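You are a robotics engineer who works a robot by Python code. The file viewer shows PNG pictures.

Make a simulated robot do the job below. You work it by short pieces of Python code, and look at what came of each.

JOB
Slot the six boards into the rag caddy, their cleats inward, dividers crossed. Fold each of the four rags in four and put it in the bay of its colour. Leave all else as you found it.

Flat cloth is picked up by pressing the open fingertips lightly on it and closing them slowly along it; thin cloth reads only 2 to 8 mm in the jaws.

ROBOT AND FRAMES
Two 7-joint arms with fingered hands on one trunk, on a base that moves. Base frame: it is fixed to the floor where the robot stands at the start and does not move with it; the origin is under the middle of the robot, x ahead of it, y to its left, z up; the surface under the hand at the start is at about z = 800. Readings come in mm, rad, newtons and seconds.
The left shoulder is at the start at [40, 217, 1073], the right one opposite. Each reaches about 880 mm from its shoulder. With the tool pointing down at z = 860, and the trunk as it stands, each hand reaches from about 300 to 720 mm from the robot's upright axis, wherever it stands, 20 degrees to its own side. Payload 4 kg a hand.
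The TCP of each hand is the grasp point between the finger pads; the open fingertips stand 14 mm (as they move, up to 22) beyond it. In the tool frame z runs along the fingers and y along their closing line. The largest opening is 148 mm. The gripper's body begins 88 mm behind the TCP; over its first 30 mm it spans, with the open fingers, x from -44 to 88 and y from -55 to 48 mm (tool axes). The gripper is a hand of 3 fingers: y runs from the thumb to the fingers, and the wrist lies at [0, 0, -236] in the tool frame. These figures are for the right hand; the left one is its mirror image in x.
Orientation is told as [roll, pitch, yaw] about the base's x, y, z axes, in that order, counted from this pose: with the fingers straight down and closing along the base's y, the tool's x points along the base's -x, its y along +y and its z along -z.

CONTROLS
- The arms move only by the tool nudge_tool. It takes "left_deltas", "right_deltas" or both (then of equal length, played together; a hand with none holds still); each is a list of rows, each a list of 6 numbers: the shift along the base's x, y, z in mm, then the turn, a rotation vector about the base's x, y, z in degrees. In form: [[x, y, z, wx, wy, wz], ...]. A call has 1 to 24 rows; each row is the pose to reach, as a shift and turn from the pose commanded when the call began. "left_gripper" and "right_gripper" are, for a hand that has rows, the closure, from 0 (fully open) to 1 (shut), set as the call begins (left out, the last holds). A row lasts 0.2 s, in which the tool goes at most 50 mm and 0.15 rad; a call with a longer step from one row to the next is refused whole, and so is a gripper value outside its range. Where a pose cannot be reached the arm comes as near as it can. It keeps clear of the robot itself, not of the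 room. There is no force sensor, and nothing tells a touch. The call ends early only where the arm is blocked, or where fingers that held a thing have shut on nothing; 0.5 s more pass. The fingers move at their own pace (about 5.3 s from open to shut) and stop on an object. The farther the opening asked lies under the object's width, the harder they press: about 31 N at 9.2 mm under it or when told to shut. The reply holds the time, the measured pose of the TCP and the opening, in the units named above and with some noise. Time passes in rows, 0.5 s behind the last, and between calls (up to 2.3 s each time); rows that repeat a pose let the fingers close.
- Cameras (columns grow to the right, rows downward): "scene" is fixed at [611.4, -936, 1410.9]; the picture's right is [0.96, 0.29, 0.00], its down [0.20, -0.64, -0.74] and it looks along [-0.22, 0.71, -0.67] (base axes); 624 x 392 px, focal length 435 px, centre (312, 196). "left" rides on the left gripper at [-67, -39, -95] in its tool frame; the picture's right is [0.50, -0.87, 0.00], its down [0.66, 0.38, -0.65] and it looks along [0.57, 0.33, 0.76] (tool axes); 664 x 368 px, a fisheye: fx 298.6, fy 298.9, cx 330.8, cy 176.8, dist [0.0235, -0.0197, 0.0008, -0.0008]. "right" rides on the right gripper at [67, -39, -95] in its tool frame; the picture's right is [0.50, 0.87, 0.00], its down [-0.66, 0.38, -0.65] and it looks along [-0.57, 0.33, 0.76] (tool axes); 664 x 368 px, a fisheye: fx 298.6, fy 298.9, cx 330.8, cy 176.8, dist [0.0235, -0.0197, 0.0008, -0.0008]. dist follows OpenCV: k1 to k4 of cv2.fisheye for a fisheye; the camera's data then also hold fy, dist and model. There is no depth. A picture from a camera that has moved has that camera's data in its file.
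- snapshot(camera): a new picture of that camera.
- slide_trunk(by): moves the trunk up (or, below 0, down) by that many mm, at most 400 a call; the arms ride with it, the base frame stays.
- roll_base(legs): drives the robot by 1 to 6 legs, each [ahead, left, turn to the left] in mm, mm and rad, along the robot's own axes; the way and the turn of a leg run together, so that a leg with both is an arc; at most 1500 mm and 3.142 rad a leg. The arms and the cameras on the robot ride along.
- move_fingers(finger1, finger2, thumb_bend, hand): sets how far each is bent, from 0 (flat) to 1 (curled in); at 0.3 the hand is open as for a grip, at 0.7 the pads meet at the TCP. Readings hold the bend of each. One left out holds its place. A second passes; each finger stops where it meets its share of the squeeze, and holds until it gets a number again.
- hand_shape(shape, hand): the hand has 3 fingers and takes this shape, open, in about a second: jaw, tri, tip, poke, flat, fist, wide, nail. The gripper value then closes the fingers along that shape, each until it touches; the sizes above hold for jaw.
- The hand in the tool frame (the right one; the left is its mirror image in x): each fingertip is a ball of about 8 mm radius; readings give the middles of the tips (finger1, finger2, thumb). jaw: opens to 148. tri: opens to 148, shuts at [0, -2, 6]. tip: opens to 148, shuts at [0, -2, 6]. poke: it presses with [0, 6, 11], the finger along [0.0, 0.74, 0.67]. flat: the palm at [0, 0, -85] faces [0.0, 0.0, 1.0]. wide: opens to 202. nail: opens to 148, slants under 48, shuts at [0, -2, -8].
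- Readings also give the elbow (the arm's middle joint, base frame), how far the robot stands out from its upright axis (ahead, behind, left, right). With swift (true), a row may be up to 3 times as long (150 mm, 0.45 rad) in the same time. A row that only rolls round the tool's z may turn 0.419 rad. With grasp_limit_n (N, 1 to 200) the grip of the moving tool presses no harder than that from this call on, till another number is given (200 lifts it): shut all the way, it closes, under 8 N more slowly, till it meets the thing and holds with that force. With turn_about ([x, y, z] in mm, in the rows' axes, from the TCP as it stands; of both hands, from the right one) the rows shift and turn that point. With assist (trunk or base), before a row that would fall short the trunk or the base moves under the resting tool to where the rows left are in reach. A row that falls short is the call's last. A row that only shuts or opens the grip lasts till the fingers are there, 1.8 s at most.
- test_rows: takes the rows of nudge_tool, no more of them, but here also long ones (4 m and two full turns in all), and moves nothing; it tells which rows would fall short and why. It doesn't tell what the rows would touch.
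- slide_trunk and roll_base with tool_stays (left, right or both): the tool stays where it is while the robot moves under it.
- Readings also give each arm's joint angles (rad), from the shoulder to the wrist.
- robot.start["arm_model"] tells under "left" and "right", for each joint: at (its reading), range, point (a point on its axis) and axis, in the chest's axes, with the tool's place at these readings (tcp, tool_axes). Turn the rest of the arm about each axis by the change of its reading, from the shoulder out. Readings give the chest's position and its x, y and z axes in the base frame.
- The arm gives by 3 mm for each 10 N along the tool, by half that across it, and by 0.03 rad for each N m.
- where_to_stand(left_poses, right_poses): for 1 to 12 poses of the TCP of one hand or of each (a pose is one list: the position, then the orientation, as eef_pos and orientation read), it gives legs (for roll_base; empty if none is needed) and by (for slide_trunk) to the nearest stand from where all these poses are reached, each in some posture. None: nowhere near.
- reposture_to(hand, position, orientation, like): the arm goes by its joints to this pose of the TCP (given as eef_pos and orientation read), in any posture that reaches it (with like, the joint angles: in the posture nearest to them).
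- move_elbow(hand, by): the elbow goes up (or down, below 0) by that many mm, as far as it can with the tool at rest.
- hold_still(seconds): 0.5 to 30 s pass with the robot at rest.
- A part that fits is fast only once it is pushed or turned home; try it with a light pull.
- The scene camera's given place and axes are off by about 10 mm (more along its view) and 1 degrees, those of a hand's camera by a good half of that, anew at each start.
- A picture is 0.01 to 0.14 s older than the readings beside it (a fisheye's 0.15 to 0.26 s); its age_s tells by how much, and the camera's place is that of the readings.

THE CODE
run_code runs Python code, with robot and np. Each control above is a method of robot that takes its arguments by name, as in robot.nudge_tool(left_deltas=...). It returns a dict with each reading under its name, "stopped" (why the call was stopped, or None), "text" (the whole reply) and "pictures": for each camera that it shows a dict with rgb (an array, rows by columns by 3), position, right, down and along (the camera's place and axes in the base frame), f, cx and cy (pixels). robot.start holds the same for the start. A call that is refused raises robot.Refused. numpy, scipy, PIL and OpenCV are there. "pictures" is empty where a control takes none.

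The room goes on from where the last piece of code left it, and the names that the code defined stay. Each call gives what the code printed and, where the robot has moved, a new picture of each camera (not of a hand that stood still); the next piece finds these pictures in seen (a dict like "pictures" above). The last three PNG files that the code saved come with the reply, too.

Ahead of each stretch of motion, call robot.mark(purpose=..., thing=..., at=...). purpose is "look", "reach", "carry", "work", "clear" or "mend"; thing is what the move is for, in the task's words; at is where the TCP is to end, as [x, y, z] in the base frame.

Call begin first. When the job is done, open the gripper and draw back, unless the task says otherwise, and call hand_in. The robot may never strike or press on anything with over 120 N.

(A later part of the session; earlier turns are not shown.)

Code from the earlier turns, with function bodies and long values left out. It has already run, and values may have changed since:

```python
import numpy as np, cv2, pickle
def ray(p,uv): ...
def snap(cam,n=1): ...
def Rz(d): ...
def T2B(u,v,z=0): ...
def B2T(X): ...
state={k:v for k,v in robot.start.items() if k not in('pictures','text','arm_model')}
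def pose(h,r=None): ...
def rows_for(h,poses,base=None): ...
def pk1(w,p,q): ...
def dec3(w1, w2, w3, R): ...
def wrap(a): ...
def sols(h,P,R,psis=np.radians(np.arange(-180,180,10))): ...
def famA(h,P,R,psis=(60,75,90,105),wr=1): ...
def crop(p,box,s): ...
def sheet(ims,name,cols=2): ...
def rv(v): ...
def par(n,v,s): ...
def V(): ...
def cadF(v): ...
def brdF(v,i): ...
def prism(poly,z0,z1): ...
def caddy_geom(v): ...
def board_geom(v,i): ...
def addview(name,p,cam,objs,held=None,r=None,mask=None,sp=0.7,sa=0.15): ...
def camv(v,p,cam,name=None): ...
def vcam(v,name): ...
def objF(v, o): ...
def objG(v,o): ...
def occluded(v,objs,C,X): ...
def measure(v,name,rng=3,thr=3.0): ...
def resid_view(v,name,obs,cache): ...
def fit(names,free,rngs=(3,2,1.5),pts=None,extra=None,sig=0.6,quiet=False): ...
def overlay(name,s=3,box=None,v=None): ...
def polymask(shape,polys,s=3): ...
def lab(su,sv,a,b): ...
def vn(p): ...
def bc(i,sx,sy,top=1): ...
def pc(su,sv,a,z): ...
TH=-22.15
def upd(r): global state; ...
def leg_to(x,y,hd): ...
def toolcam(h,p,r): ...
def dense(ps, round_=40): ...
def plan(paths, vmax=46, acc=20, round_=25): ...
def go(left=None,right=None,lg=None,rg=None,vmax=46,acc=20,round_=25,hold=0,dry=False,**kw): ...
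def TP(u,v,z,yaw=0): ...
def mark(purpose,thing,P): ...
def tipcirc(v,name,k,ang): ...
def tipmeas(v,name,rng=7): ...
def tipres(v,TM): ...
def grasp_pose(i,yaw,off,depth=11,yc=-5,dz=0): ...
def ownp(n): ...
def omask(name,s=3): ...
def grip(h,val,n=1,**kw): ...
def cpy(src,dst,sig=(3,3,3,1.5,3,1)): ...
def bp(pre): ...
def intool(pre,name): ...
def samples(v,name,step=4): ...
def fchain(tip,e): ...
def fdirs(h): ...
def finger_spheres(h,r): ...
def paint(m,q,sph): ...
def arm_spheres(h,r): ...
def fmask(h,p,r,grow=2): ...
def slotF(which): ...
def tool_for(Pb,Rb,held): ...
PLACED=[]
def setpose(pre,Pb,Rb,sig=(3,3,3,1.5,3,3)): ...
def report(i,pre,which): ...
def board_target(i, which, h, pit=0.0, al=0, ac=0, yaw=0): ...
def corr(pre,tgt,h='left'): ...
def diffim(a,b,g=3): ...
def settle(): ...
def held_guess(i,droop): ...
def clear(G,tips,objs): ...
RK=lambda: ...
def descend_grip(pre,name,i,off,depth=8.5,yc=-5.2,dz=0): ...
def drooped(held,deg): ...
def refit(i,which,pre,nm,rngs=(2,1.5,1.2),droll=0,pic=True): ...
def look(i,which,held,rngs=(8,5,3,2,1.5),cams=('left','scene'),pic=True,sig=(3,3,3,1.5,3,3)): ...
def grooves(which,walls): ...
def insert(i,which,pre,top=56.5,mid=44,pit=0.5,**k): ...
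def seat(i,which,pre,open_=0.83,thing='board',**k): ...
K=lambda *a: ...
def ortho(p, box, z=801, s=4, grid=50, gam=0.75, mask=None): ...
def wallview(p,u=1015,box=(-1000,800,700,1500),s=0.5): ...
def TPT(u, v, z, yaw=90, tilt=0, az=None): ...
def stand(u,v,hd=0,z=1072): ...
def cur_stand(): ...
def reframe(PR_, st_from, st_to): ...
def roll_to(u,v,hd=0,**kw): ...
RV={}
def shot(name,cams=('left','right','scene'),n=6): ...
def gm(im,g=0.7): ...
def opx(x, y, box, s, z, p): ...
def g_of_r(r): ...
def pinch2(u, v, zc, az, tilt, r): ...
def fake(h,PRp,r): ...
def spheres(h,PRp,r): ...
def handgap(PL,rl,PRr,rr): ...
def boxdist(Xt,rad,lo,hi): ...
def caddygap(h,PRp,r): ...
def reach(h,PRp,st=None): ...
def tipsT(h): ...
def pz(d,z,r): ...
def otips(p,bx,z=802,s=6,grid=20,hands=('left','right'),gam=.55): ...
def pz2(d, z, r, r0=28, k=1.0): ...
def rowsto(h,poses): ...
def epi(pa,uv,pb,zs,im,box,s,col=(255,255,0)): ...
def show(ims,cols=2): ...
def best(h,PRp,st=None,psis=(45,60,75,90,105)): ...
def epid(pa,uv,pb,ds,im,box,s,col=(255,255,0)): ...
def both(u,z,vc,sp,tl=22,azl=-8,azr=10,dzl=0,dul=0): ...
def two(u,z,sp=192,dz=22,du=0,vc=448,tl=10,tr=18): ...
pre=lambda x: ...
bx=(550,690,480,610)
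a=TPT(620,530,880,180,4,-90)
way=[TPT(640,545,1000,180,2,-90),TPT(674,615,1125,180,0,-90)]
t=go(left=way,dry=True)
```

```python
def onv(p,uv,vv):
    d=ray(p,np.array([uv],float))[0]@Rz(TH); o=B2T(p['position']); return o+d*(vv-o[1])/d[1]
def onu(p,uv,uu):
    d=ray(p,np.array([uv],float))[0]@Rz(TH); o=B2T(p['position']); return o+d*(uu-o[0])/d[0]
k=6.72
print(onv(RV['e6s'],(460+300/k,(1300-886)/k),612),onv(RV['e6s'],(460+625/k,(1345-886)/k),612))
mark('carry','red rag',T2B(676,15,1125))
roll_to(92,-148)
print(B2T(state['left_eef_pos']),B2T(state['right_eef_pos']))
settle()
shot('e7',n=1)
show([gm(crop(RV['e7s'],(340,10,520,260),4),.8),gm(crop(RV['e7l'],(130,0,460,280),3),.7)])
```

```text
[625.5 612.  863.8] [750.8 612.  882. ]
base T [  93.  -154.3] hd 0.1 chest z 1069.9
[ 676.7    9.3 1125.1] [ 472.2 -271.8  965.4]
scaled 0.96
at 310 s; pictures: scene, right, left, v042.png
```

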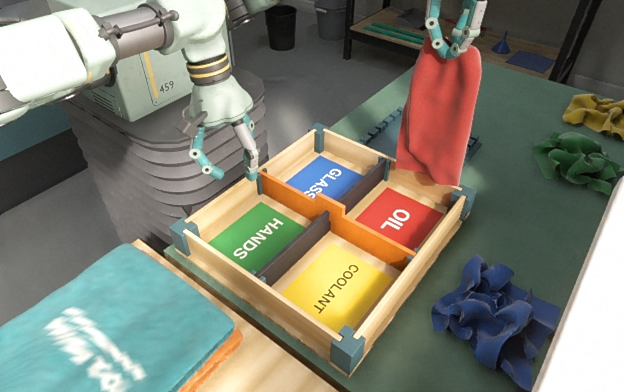

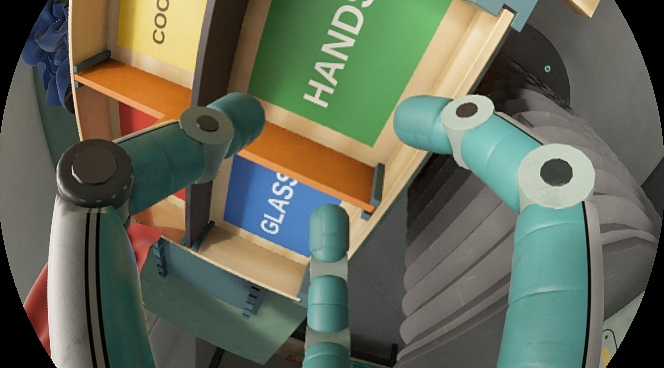

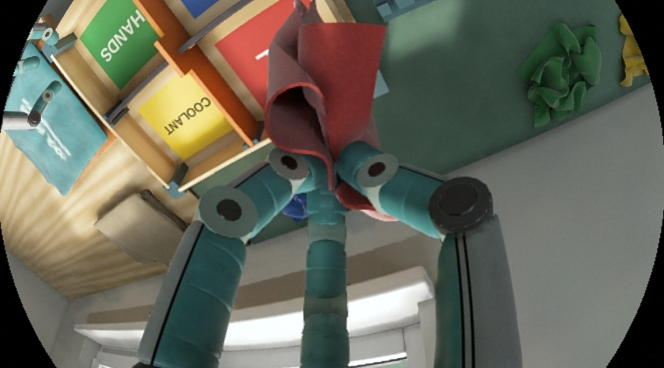

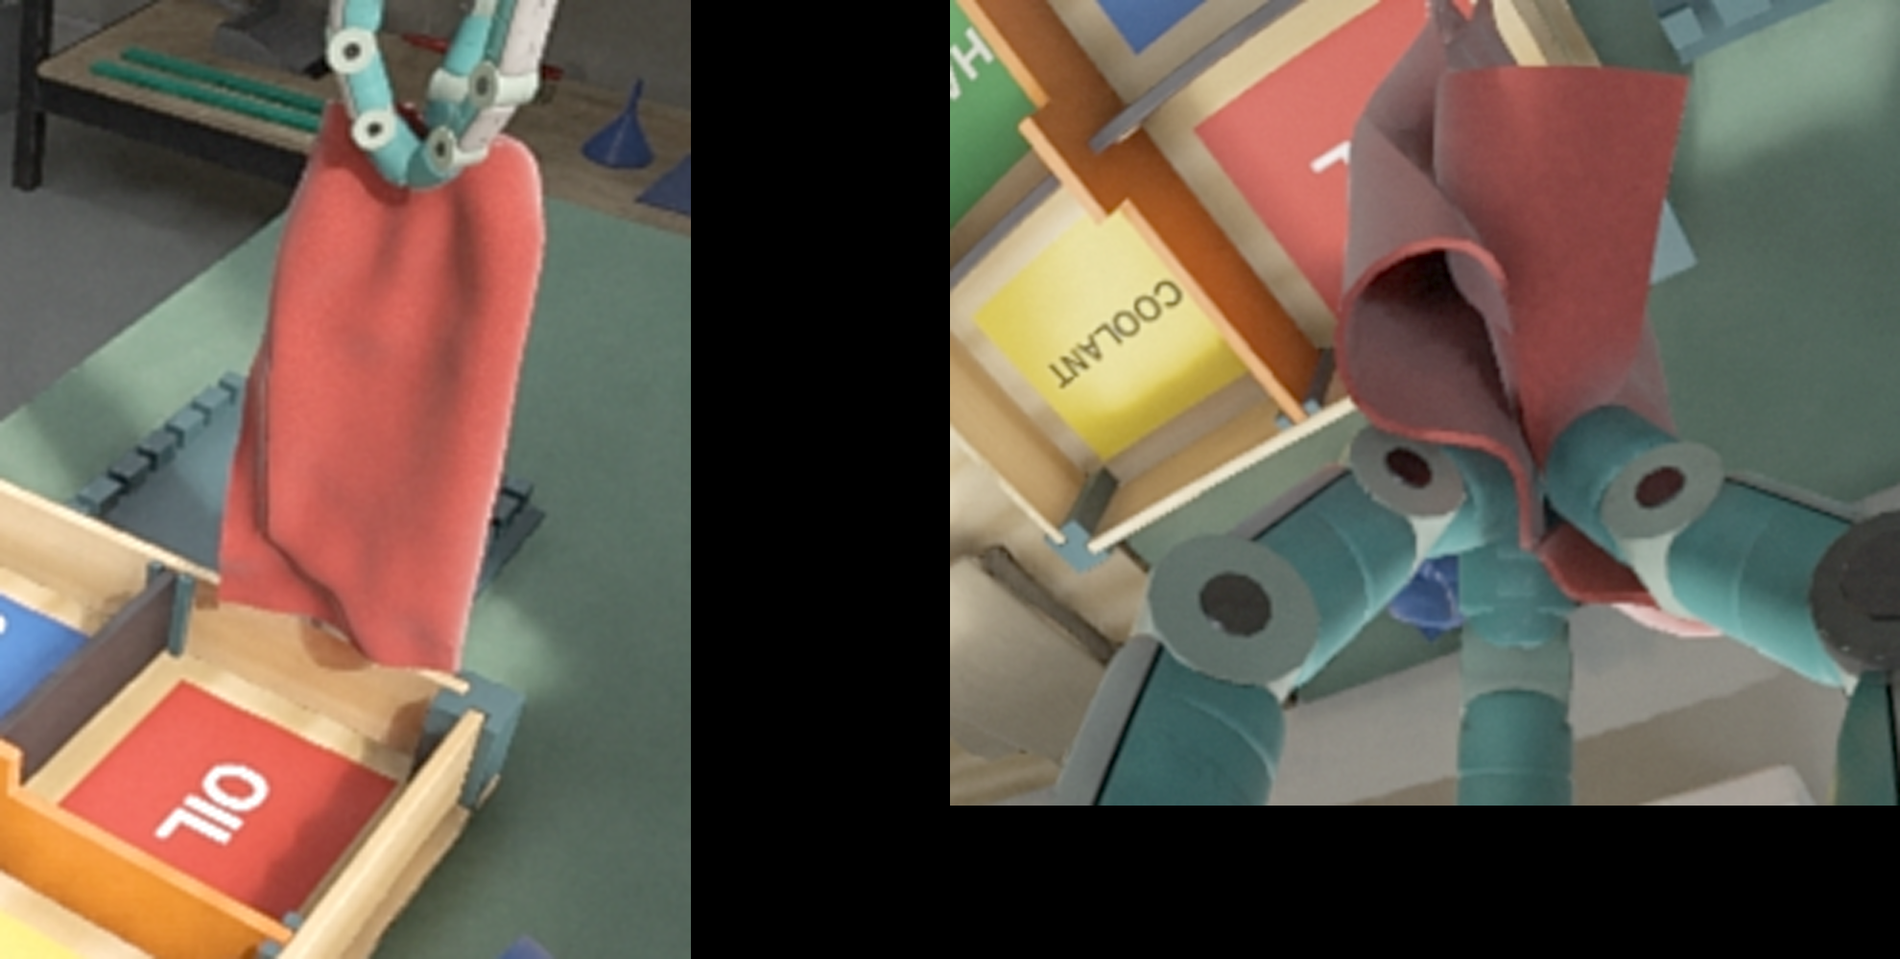

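```python
p=camv(V(),snap('scene',16),'scene'); pl_=camv(V(),snap('left',8),'left')
im=crop(p,(385,30,495,200),9).astype(float); im=np.clip((im-60)*1.5,0,255).astype(np.uint8)
show([im,gm(crop(pl_,(250,0,410,200),6),.6)])
for uv in ((397.5,156),(459.5,174),(410,140),(436,171),(410.5,100)): print(uv,onv(p,uv,5))
```

```text
scaled 0.96
(397.5, 156) [623.3   5.  888.7]
(459.5, 174) [749.1   5.  907.2]
(410, 140) [642.8   5.  935.6]
(436, 171) [705.7   5.  892.3]
(410.5, 100) [ 629.5    5.  1015.8]
at 310 s; pictures: v043.png
```

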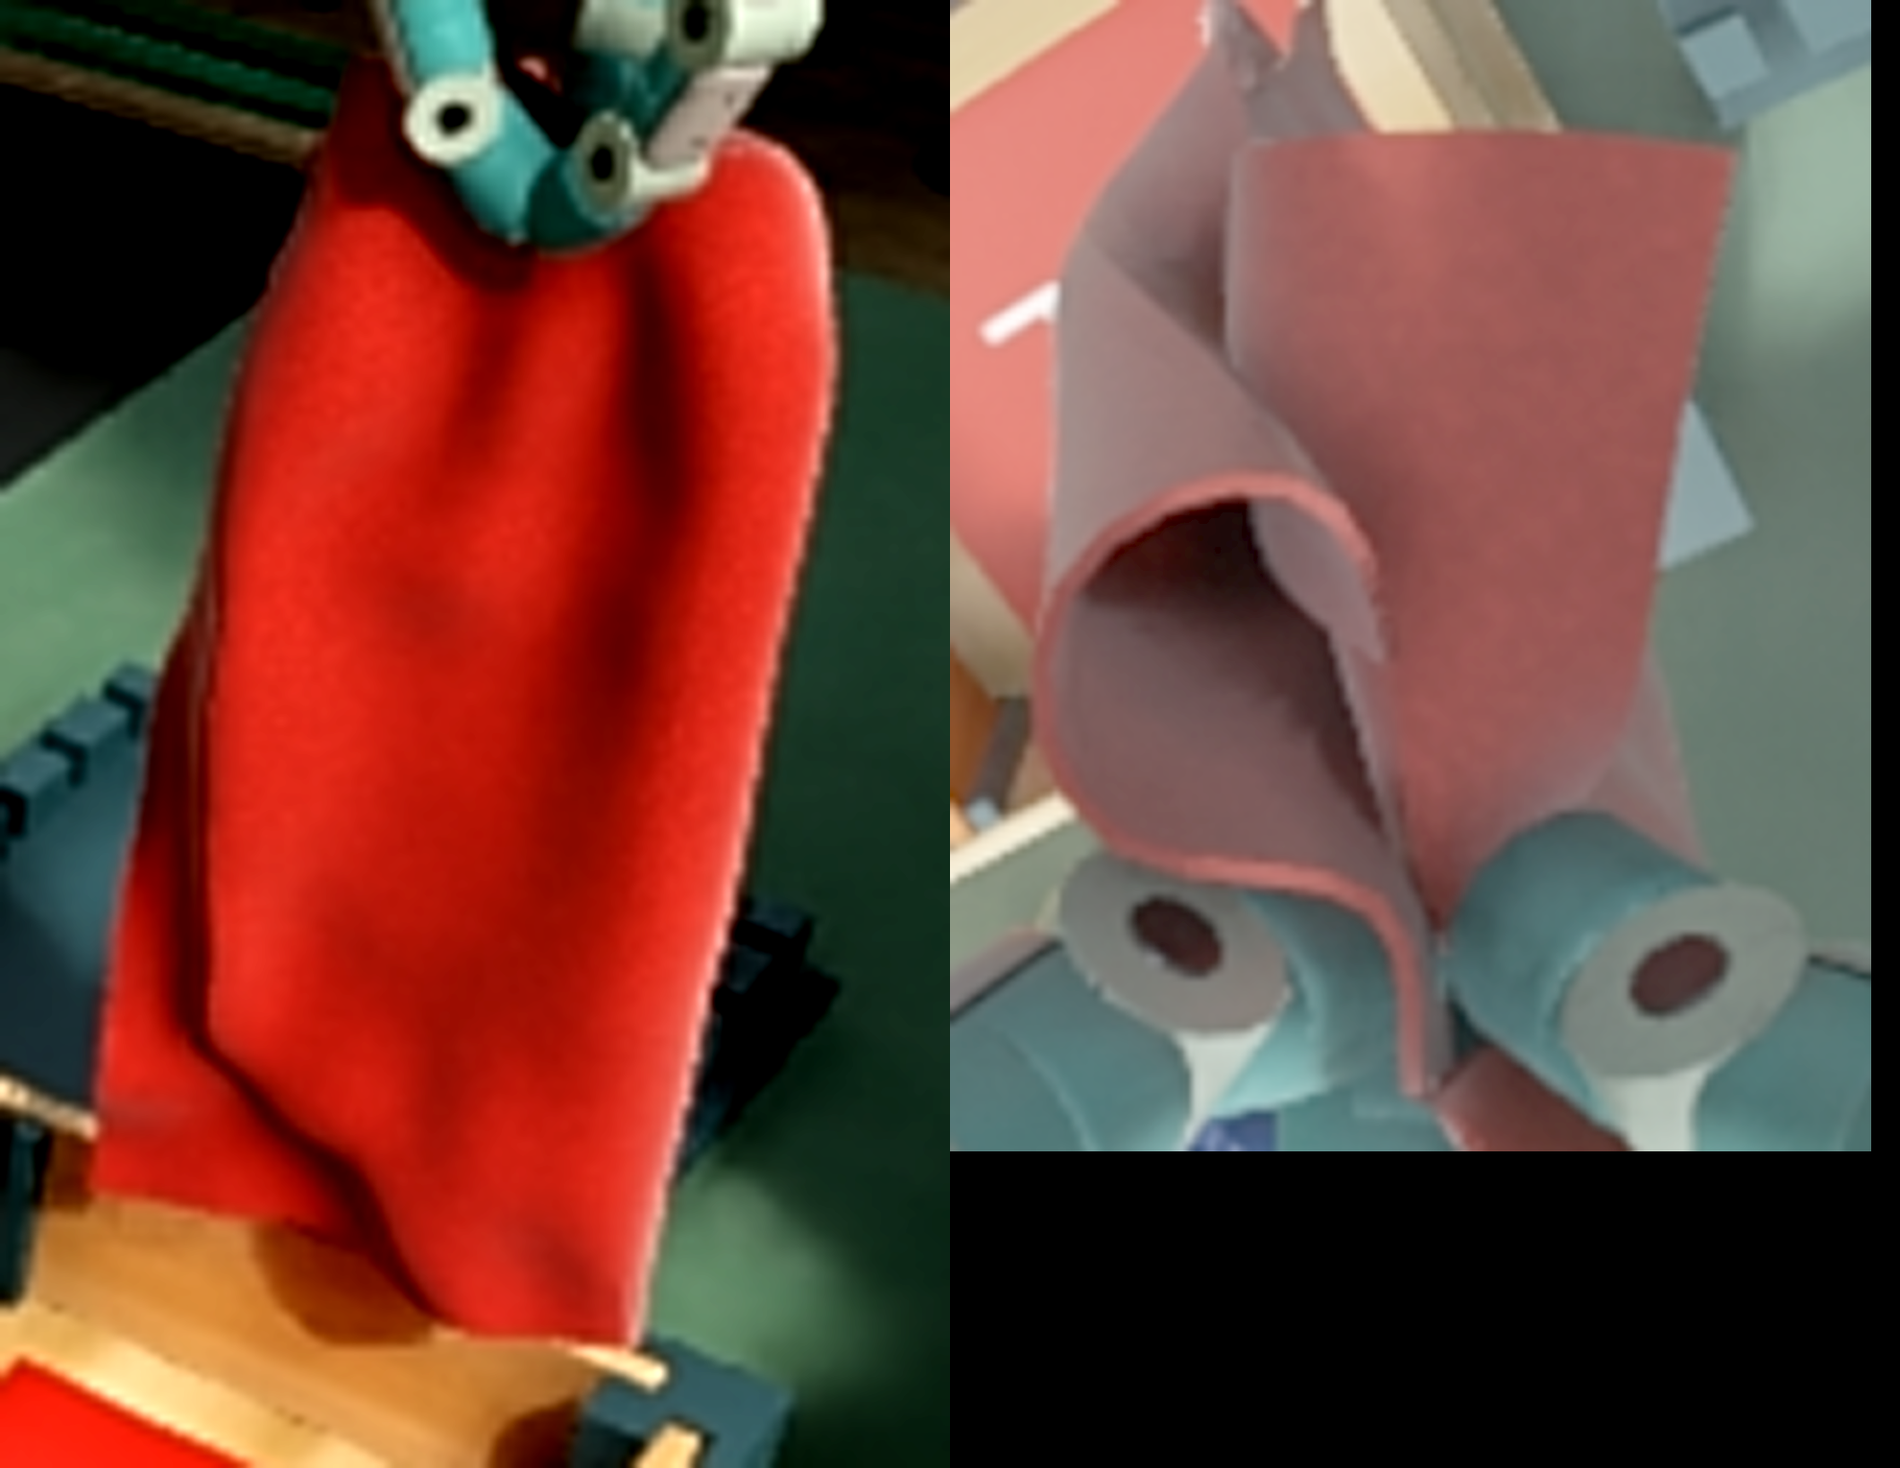

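```python
pr_=camv(V(),snap('right',8),'right')
show([gm(crop(pr_,(0,180,220,368),6),.7),gm(crop(RV['d9r'],(150,0,300,110),8),.6)],1)
```

```text
scaled 0.842
at 310 s; pictures: v044.png
```

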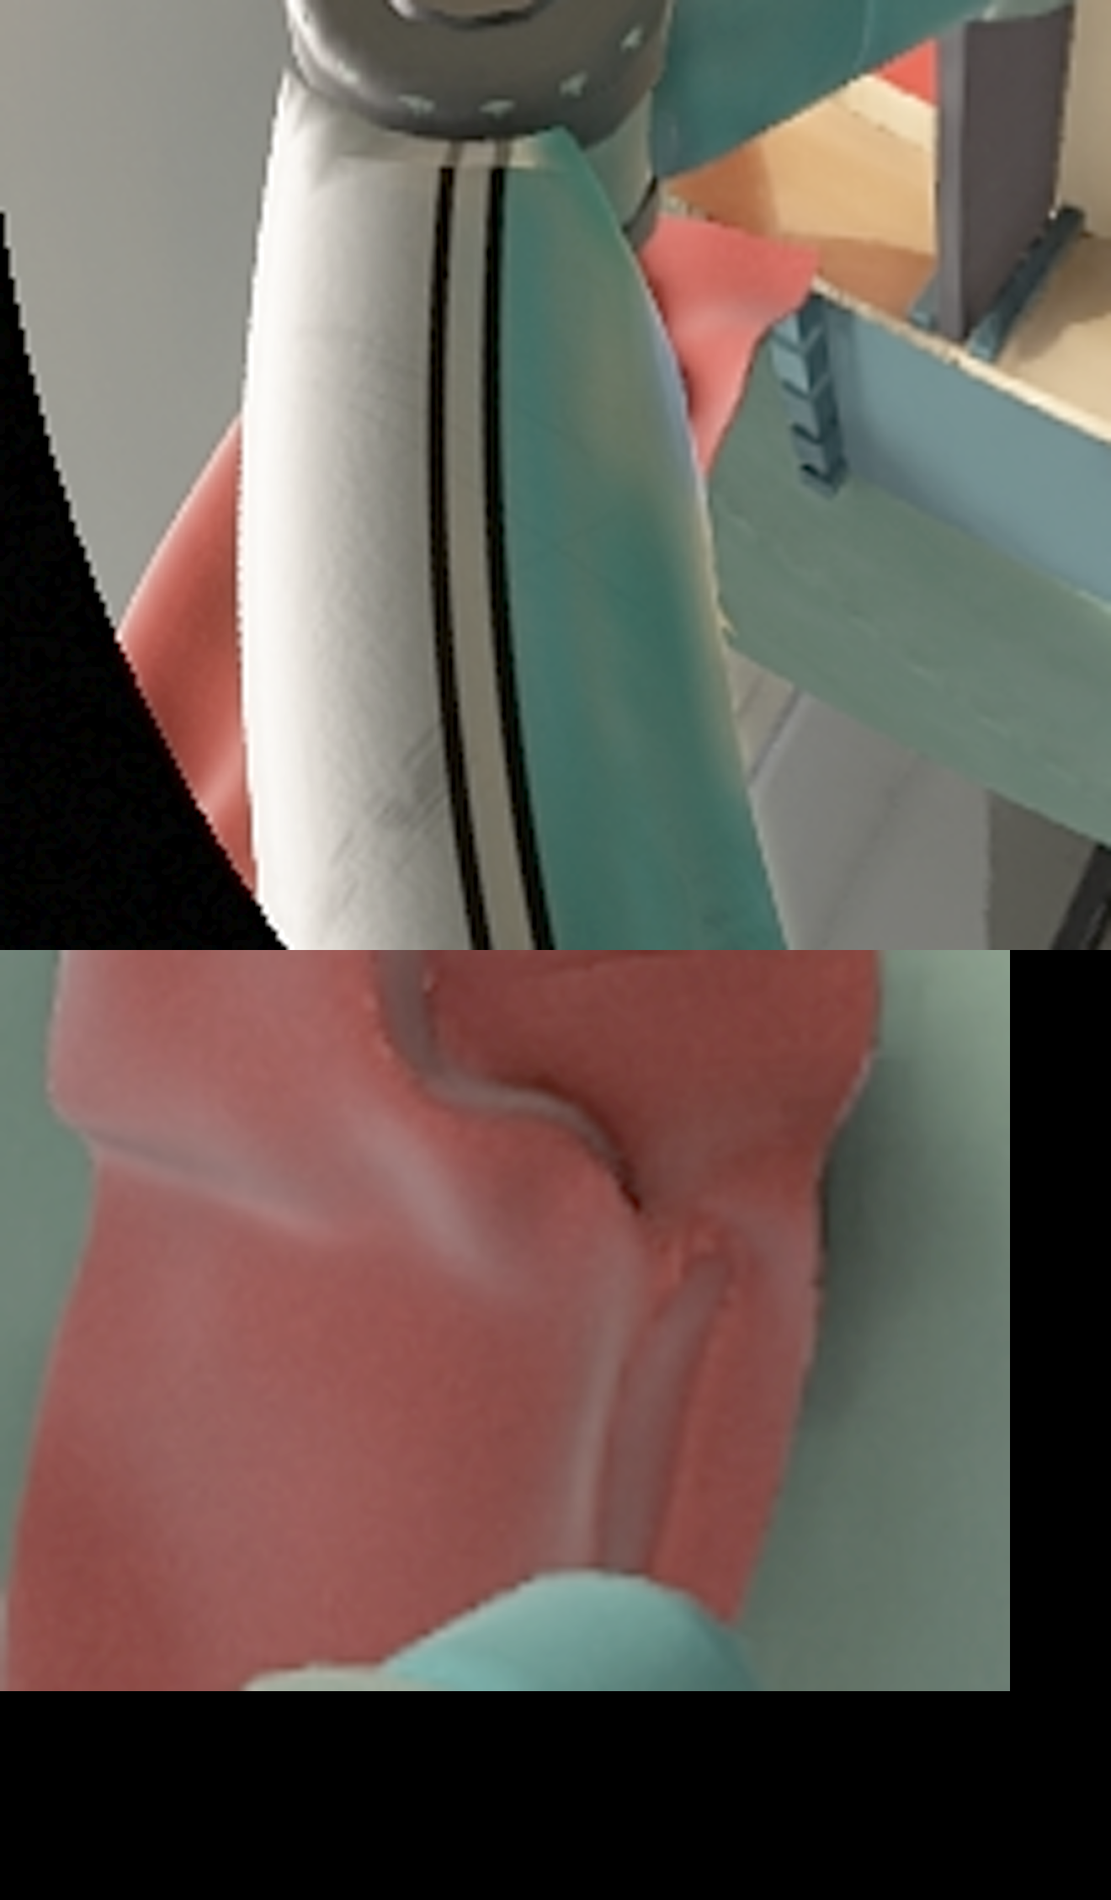

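```python
def LP(u,v,z,tl=0,az=-90,yaw=180): return TPT(u,v,z,yaw,tl,az)
way=[LP(665,2,1075),LP(665,-14,1038),LP(665,-50,1010),LP(666,-150,925)]
t=go(left=way,dry=True)
print([round(handgap(x,9,pose('right'),34)) for x in way])
if 'every row' in t:
    mark('work','red rag',way[-1][0])
    go(left=way,vmax=20,acc=6,round_=15)
    settle()
    shot('e8',n=2)
    bx=(570,790,-200,50)
    show([gm(crop(RV['e8s'],(330,110,490,260),6),.8),gm(crop(RV['e8l'],(200,0,530,280),3),.7),ortho(RV['e8l'],bx,z=808,s=3.5,gam=.7),ortho(RV['e8s'],bx,z=808,s=3.5,gam=.8)])
```

```text
8 rows; every row is in reach
left fingertips at the last pose, as now bent (base frame): [[555.0, -389.0, 918.0], [563.0, -394.0, 918.0], [565.0, -377.0, 919.0]]
[252, 237, 210, 138]
left rows 16 T [ 665.3 -149.6  925.2] err [-0.5  0.6  0.2] [0.16, -0.06, -0.06] gap 0.5 q [1.72, 0.11, -1.51, 1.14, -2.19, 2.1, 1.89]
scaled 0.96
at 315 s; pictures: scene, left, v045.png
```

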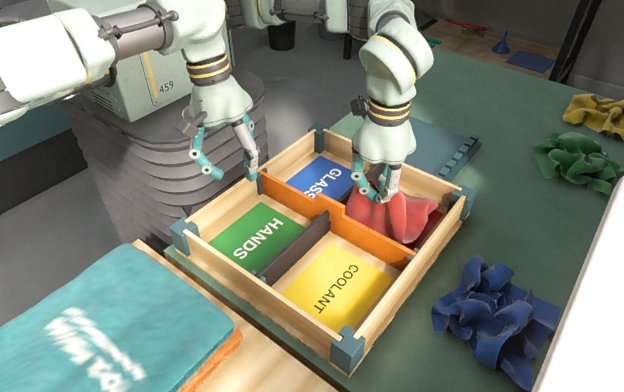

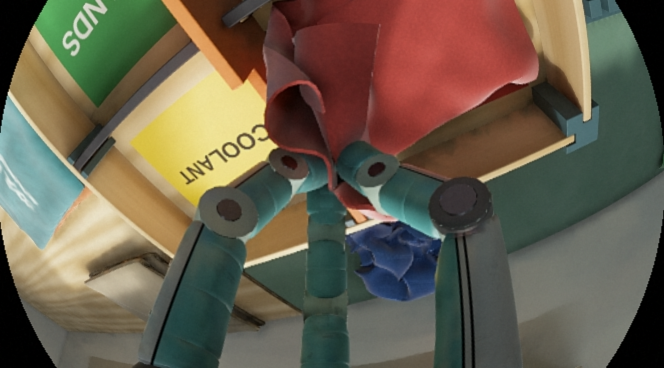

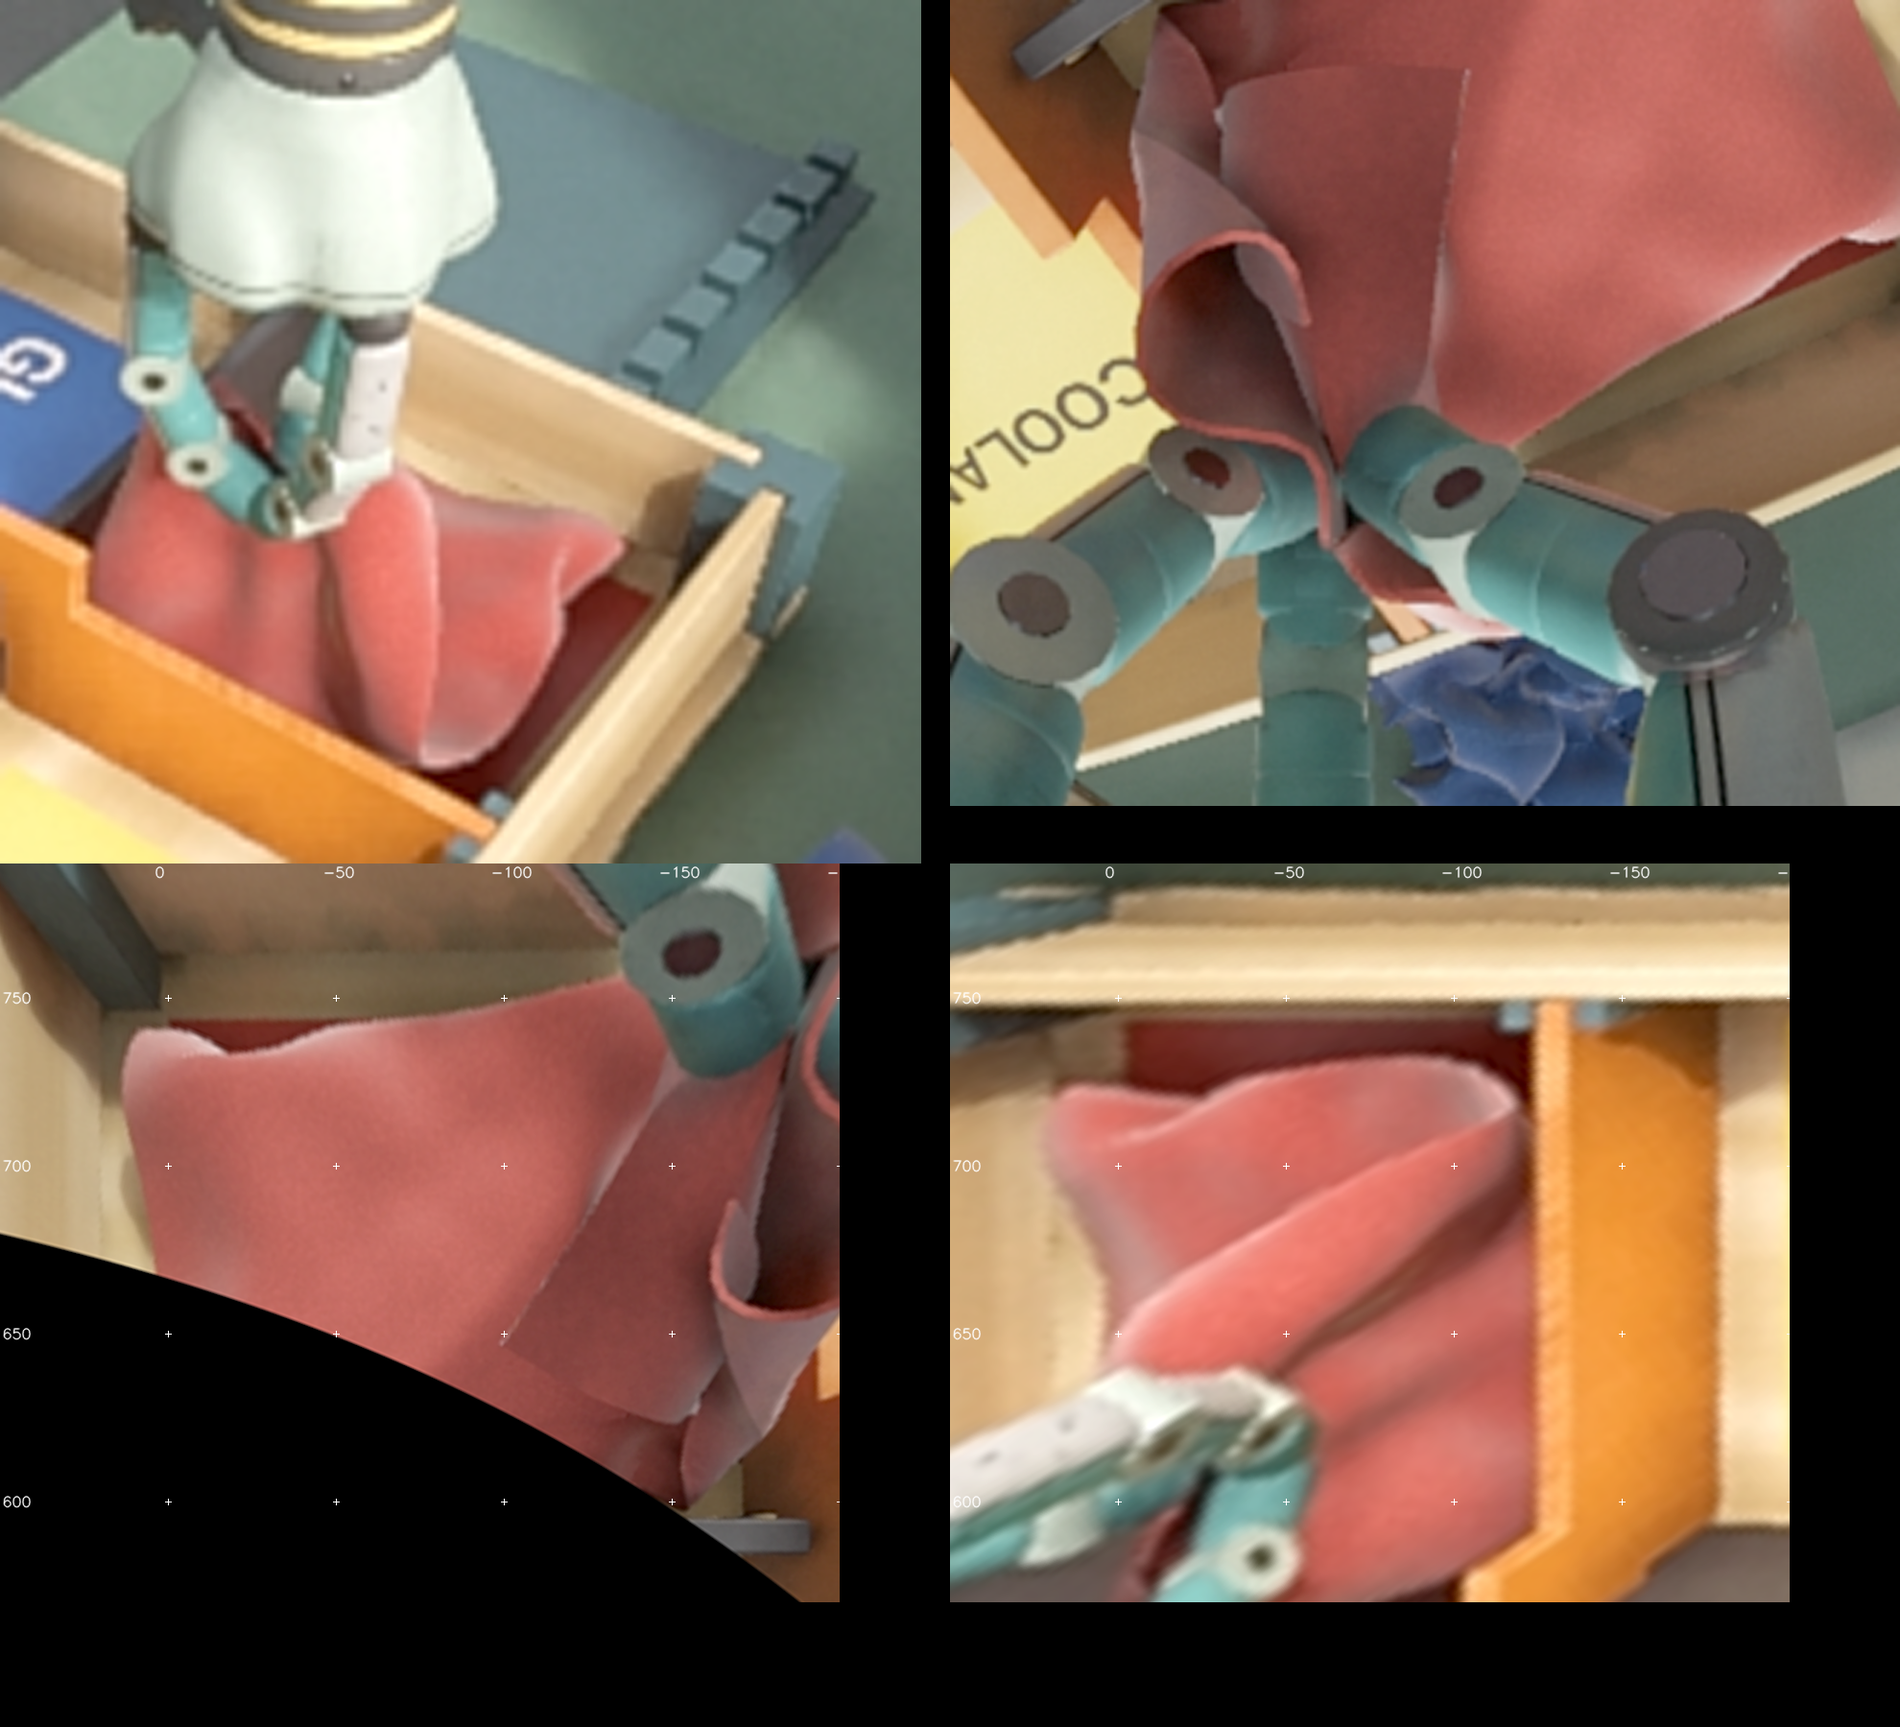

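```python
way=[LP(666,-95,917),LP(666,-45,882),LP(666,-34,856)]
mark('work','red rag',way[-1][0])
go(left=way,vmax=18,acc=6,round_=20)
settle()
shot('e9',n=2)
bx=(570,790,-200,50)
show([gm(crop(RV['e9s'],(330,110,490,260),6),.8),gm(crop(RV['e9l'],(170,0,500,280),3),.7),otips(RV['e9l'],bx,z=812,s=3.5,gam=.7,grid=50),ortho(RV['e9s'],bx,z=812,s=3.5,gam=.8)])
```

```text
left rows 11 T [666.3 -33.9 855.9] err [ 0.4 -0.  -0.1] [0.11, -0.04, -0.06] gap 0.5 q [1.58, 0.4, -1.5, 1.37, -2.25, 2.01, 1.87]
scaled 0.96
at 319 s; pictures: scene, left, v046.png
```

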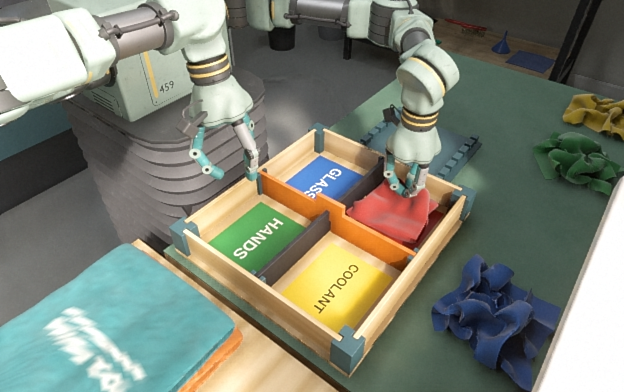

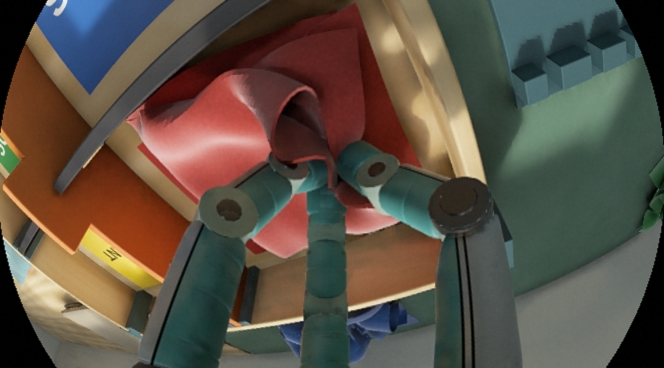

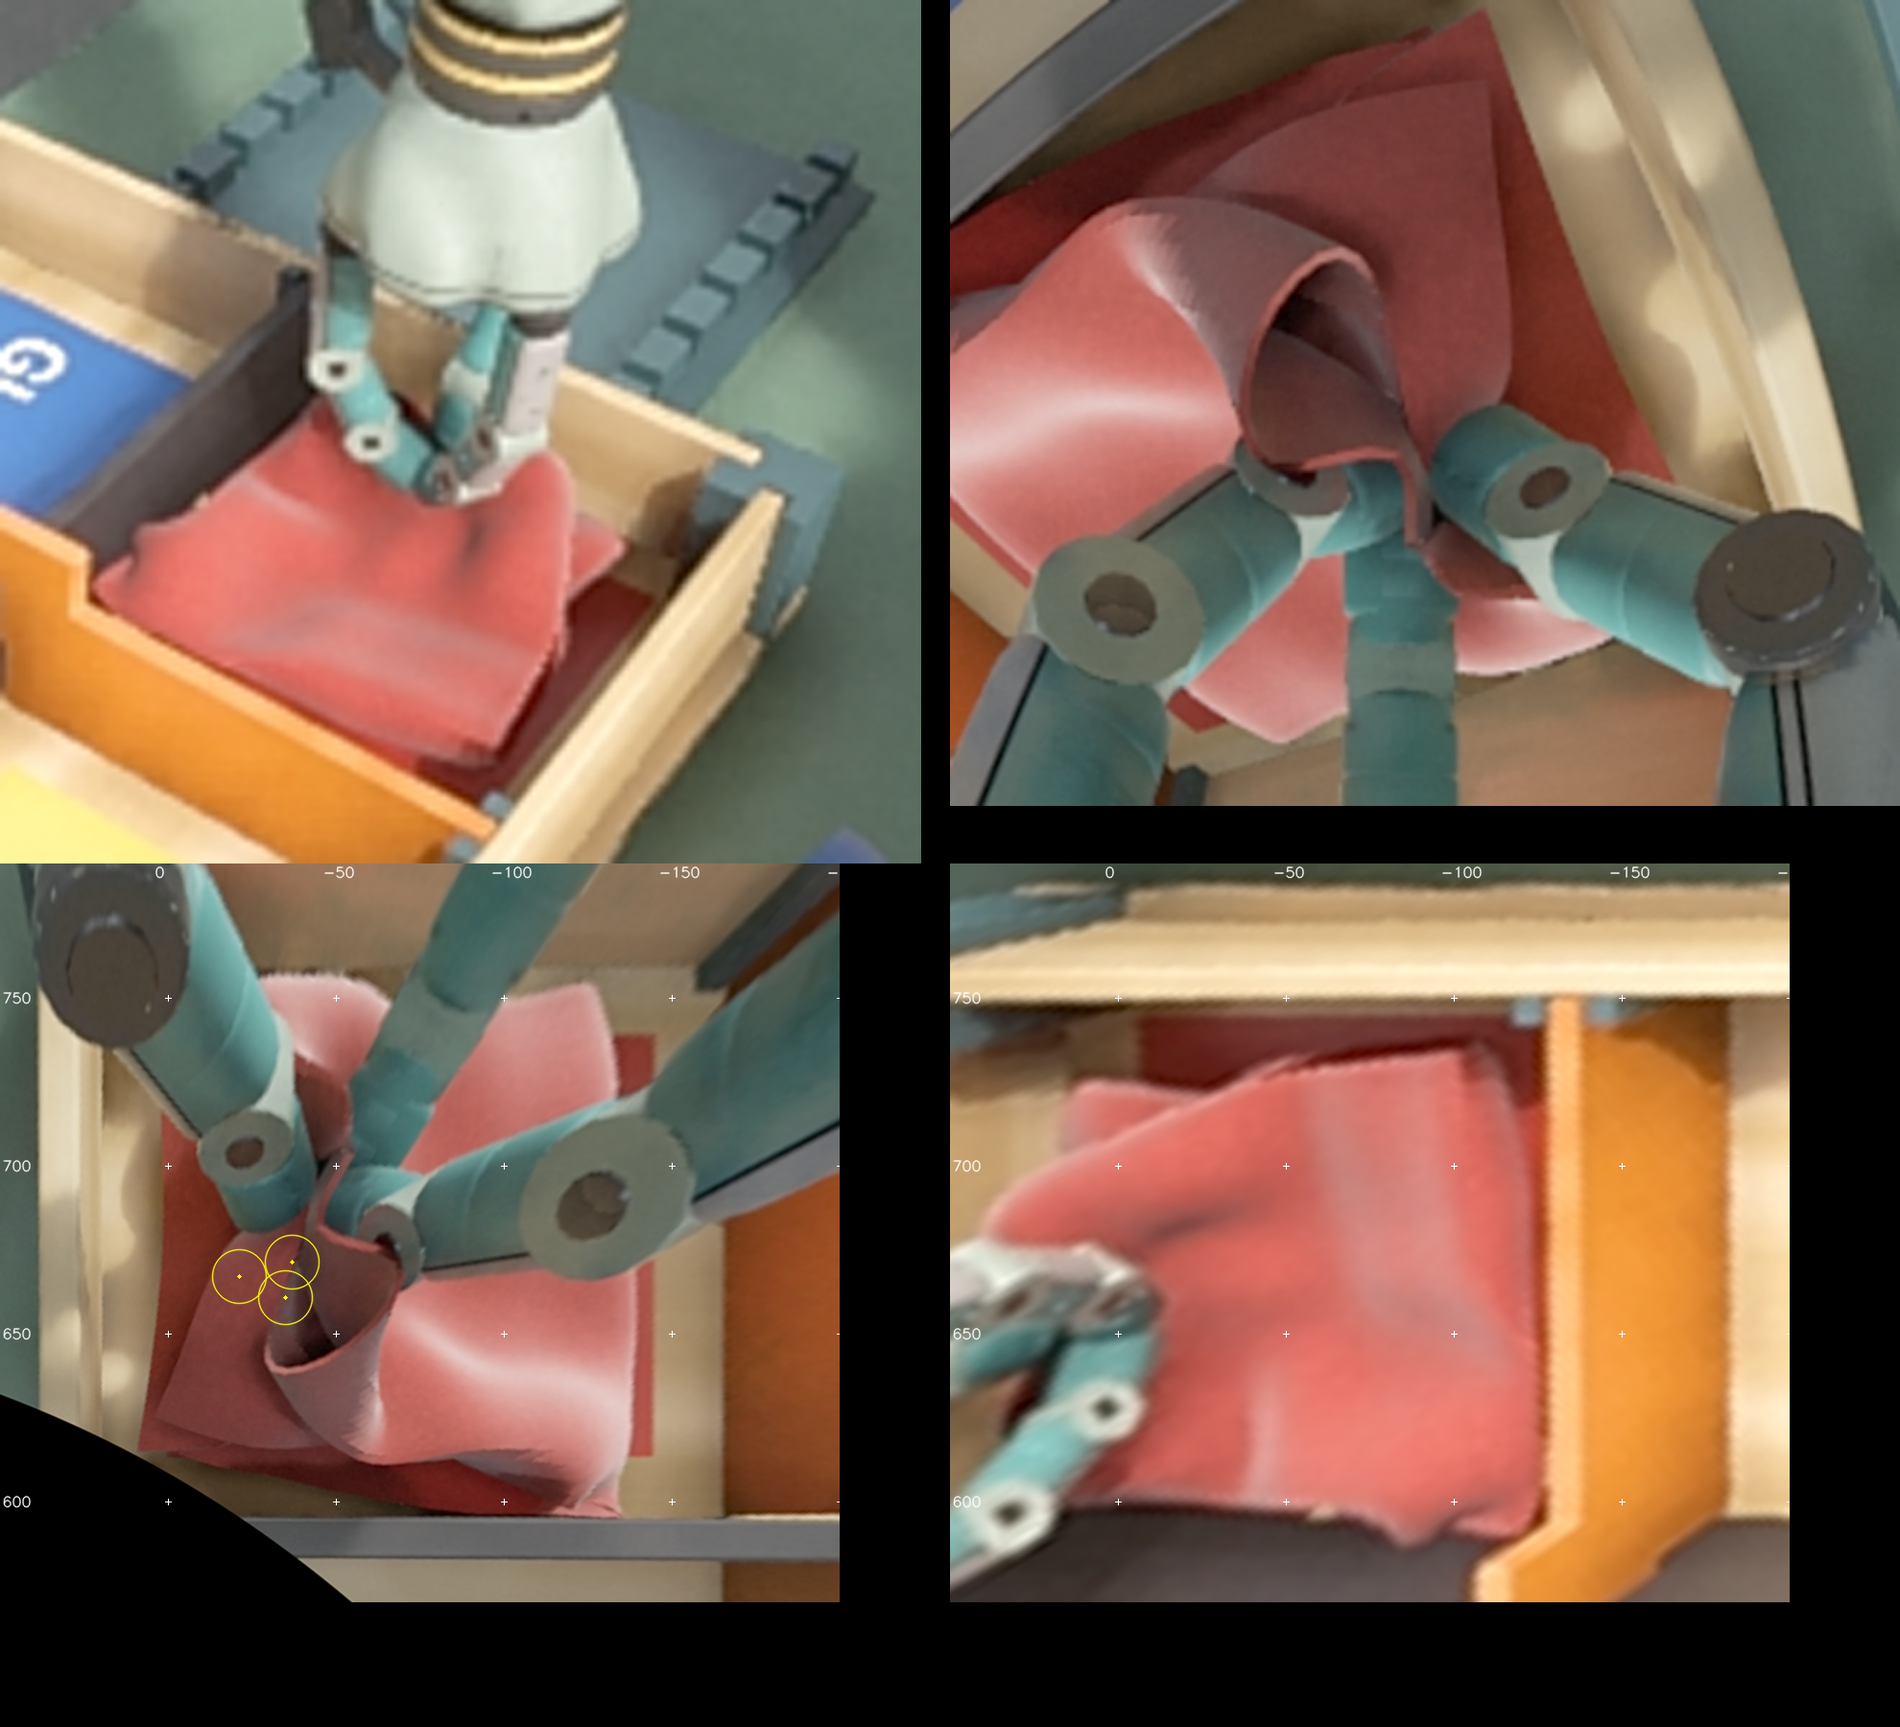

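```python
def wallgap(h,PRp,r,bay):
    # distance of the hand from the four walls of a bay (u0,u1,v0,v1), tops at 862
    a,ra=spheres(h,PRp,r); X=a@Rz(TH); u0,u1,v0,v1=bay
    return [round(boxdist(X,ra,lo,hi),1) for lo,hi in (((u0-6,v0,790),(u0,v1,862)),((u1,v0,790),(u1+14,v1,862)),((u0,v0-6,790),(u1,v0,862)),((u0,v1,790),(u1,v1+14,862)))]
BAY={'red':(593,758,-171,16),'blue':(421,586,-171,16),'yellow':(593,758,-365,-178),'green':(421,586,-365,-178)}
for z,vv in ((840,-32),(836,-32),(844,-30)):
    print(z,vv,wallgap('left',LP(666,vv,z),12,BAY['red']),wallgap('left',LP(666,vv,z),22,BAY['red']),wallgap('left',LP(666,vv,z,8,90),22,BAY['red']))
```

```text
840 -32 [np.float64(27.2), np.float64(44.3), np.float64(106.0), np.float64(3.1)] [np.float64(25.0), np.float64(41.4), np.float64(104.1), np.float64(-1.9)] [np.float64(22.8), np.float64(40.0), np.float64(97.6), np.float64(2.8)]
836 -32 [np.float64(25.3), np.float64(43.0), np.float64(105.3), np.float64(1.0)] [np.float64(22.7), np.float64(39.9), np.float64(103.4), np.float64(-3.5)] [np.float64(20.9), np.float64(38.7), np.float64(97.0), np.float64(2.0)]
844 -30 [np.float64(29.5), np.float64(45.9), np.float64(108.7), np.float64(3.4)] [np.float64(27.4), np.float64(43.2), np.float64(106.9), np.float64(-2.4)] [np.float64(25.0), np.float64(41.5), np.float64(100.3), np.float64(1.6)]
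at 319 s; pictures: none, as the robot has not moved
```

```python
a=LP(666,-32,839,7,90)
mark('work','red rag',a[0])
go(left=[a],vmax=10,acc=5)
a=pose('left')
top=LP(690,-60,935,6,20,150)
mark('clear','red rag',top[0])
side=T2B(0,-1,0)
pre=[(a[0]+side*d+[0,0,z],a[1]) for d,z in ((0.5,0),(1.5,0),(2.5,0),(3,1),(3,4),(3,9),(4,16),(5,26))]
r=upd(robot.nudge_tool(left_deltas=rows_for('left',pre),left_gripper=g_of_r(21)))
print(state['left_finger_gap'])
go(left=[top],lg=g_of_r(30),vmax=30,acc=10)
settle()
shot('f1',n=3)
bx=(570,790,-200,50)
show([gm(crop(RV['f1s'],(330,130,490,260),6),.8),gm(crop(RV['f1l'],(170,0,500,280),3),.7),ortho(RV['f1l'],bx,z=815,s=3.5,gam=.7,grid=50),ortho(RV['f1s'],bx,z=815,s=3.5,gam=.8)])
```

```text
left rows 5 T [665.8 -32.3 839. ] err [-0.3 -0.2  0. ] [-0.48, 0.07, -0.06] gap 0.5 q [1.59, 0.35, -1.58, 1.35, -2.3, 2.04, 1.88]
26.2
left rows 8 T [690.4 -59.5 934.9] err [ 0.5  0.3 -0.1] [0.18, -0.12, 0.2] gap 44.2 q [1.77, 0.31, -1.59, 1.28, -2.17, 2.01, 1.35]
scaled 0.96
at 326 s; pictures: scene, left, v047.png
```

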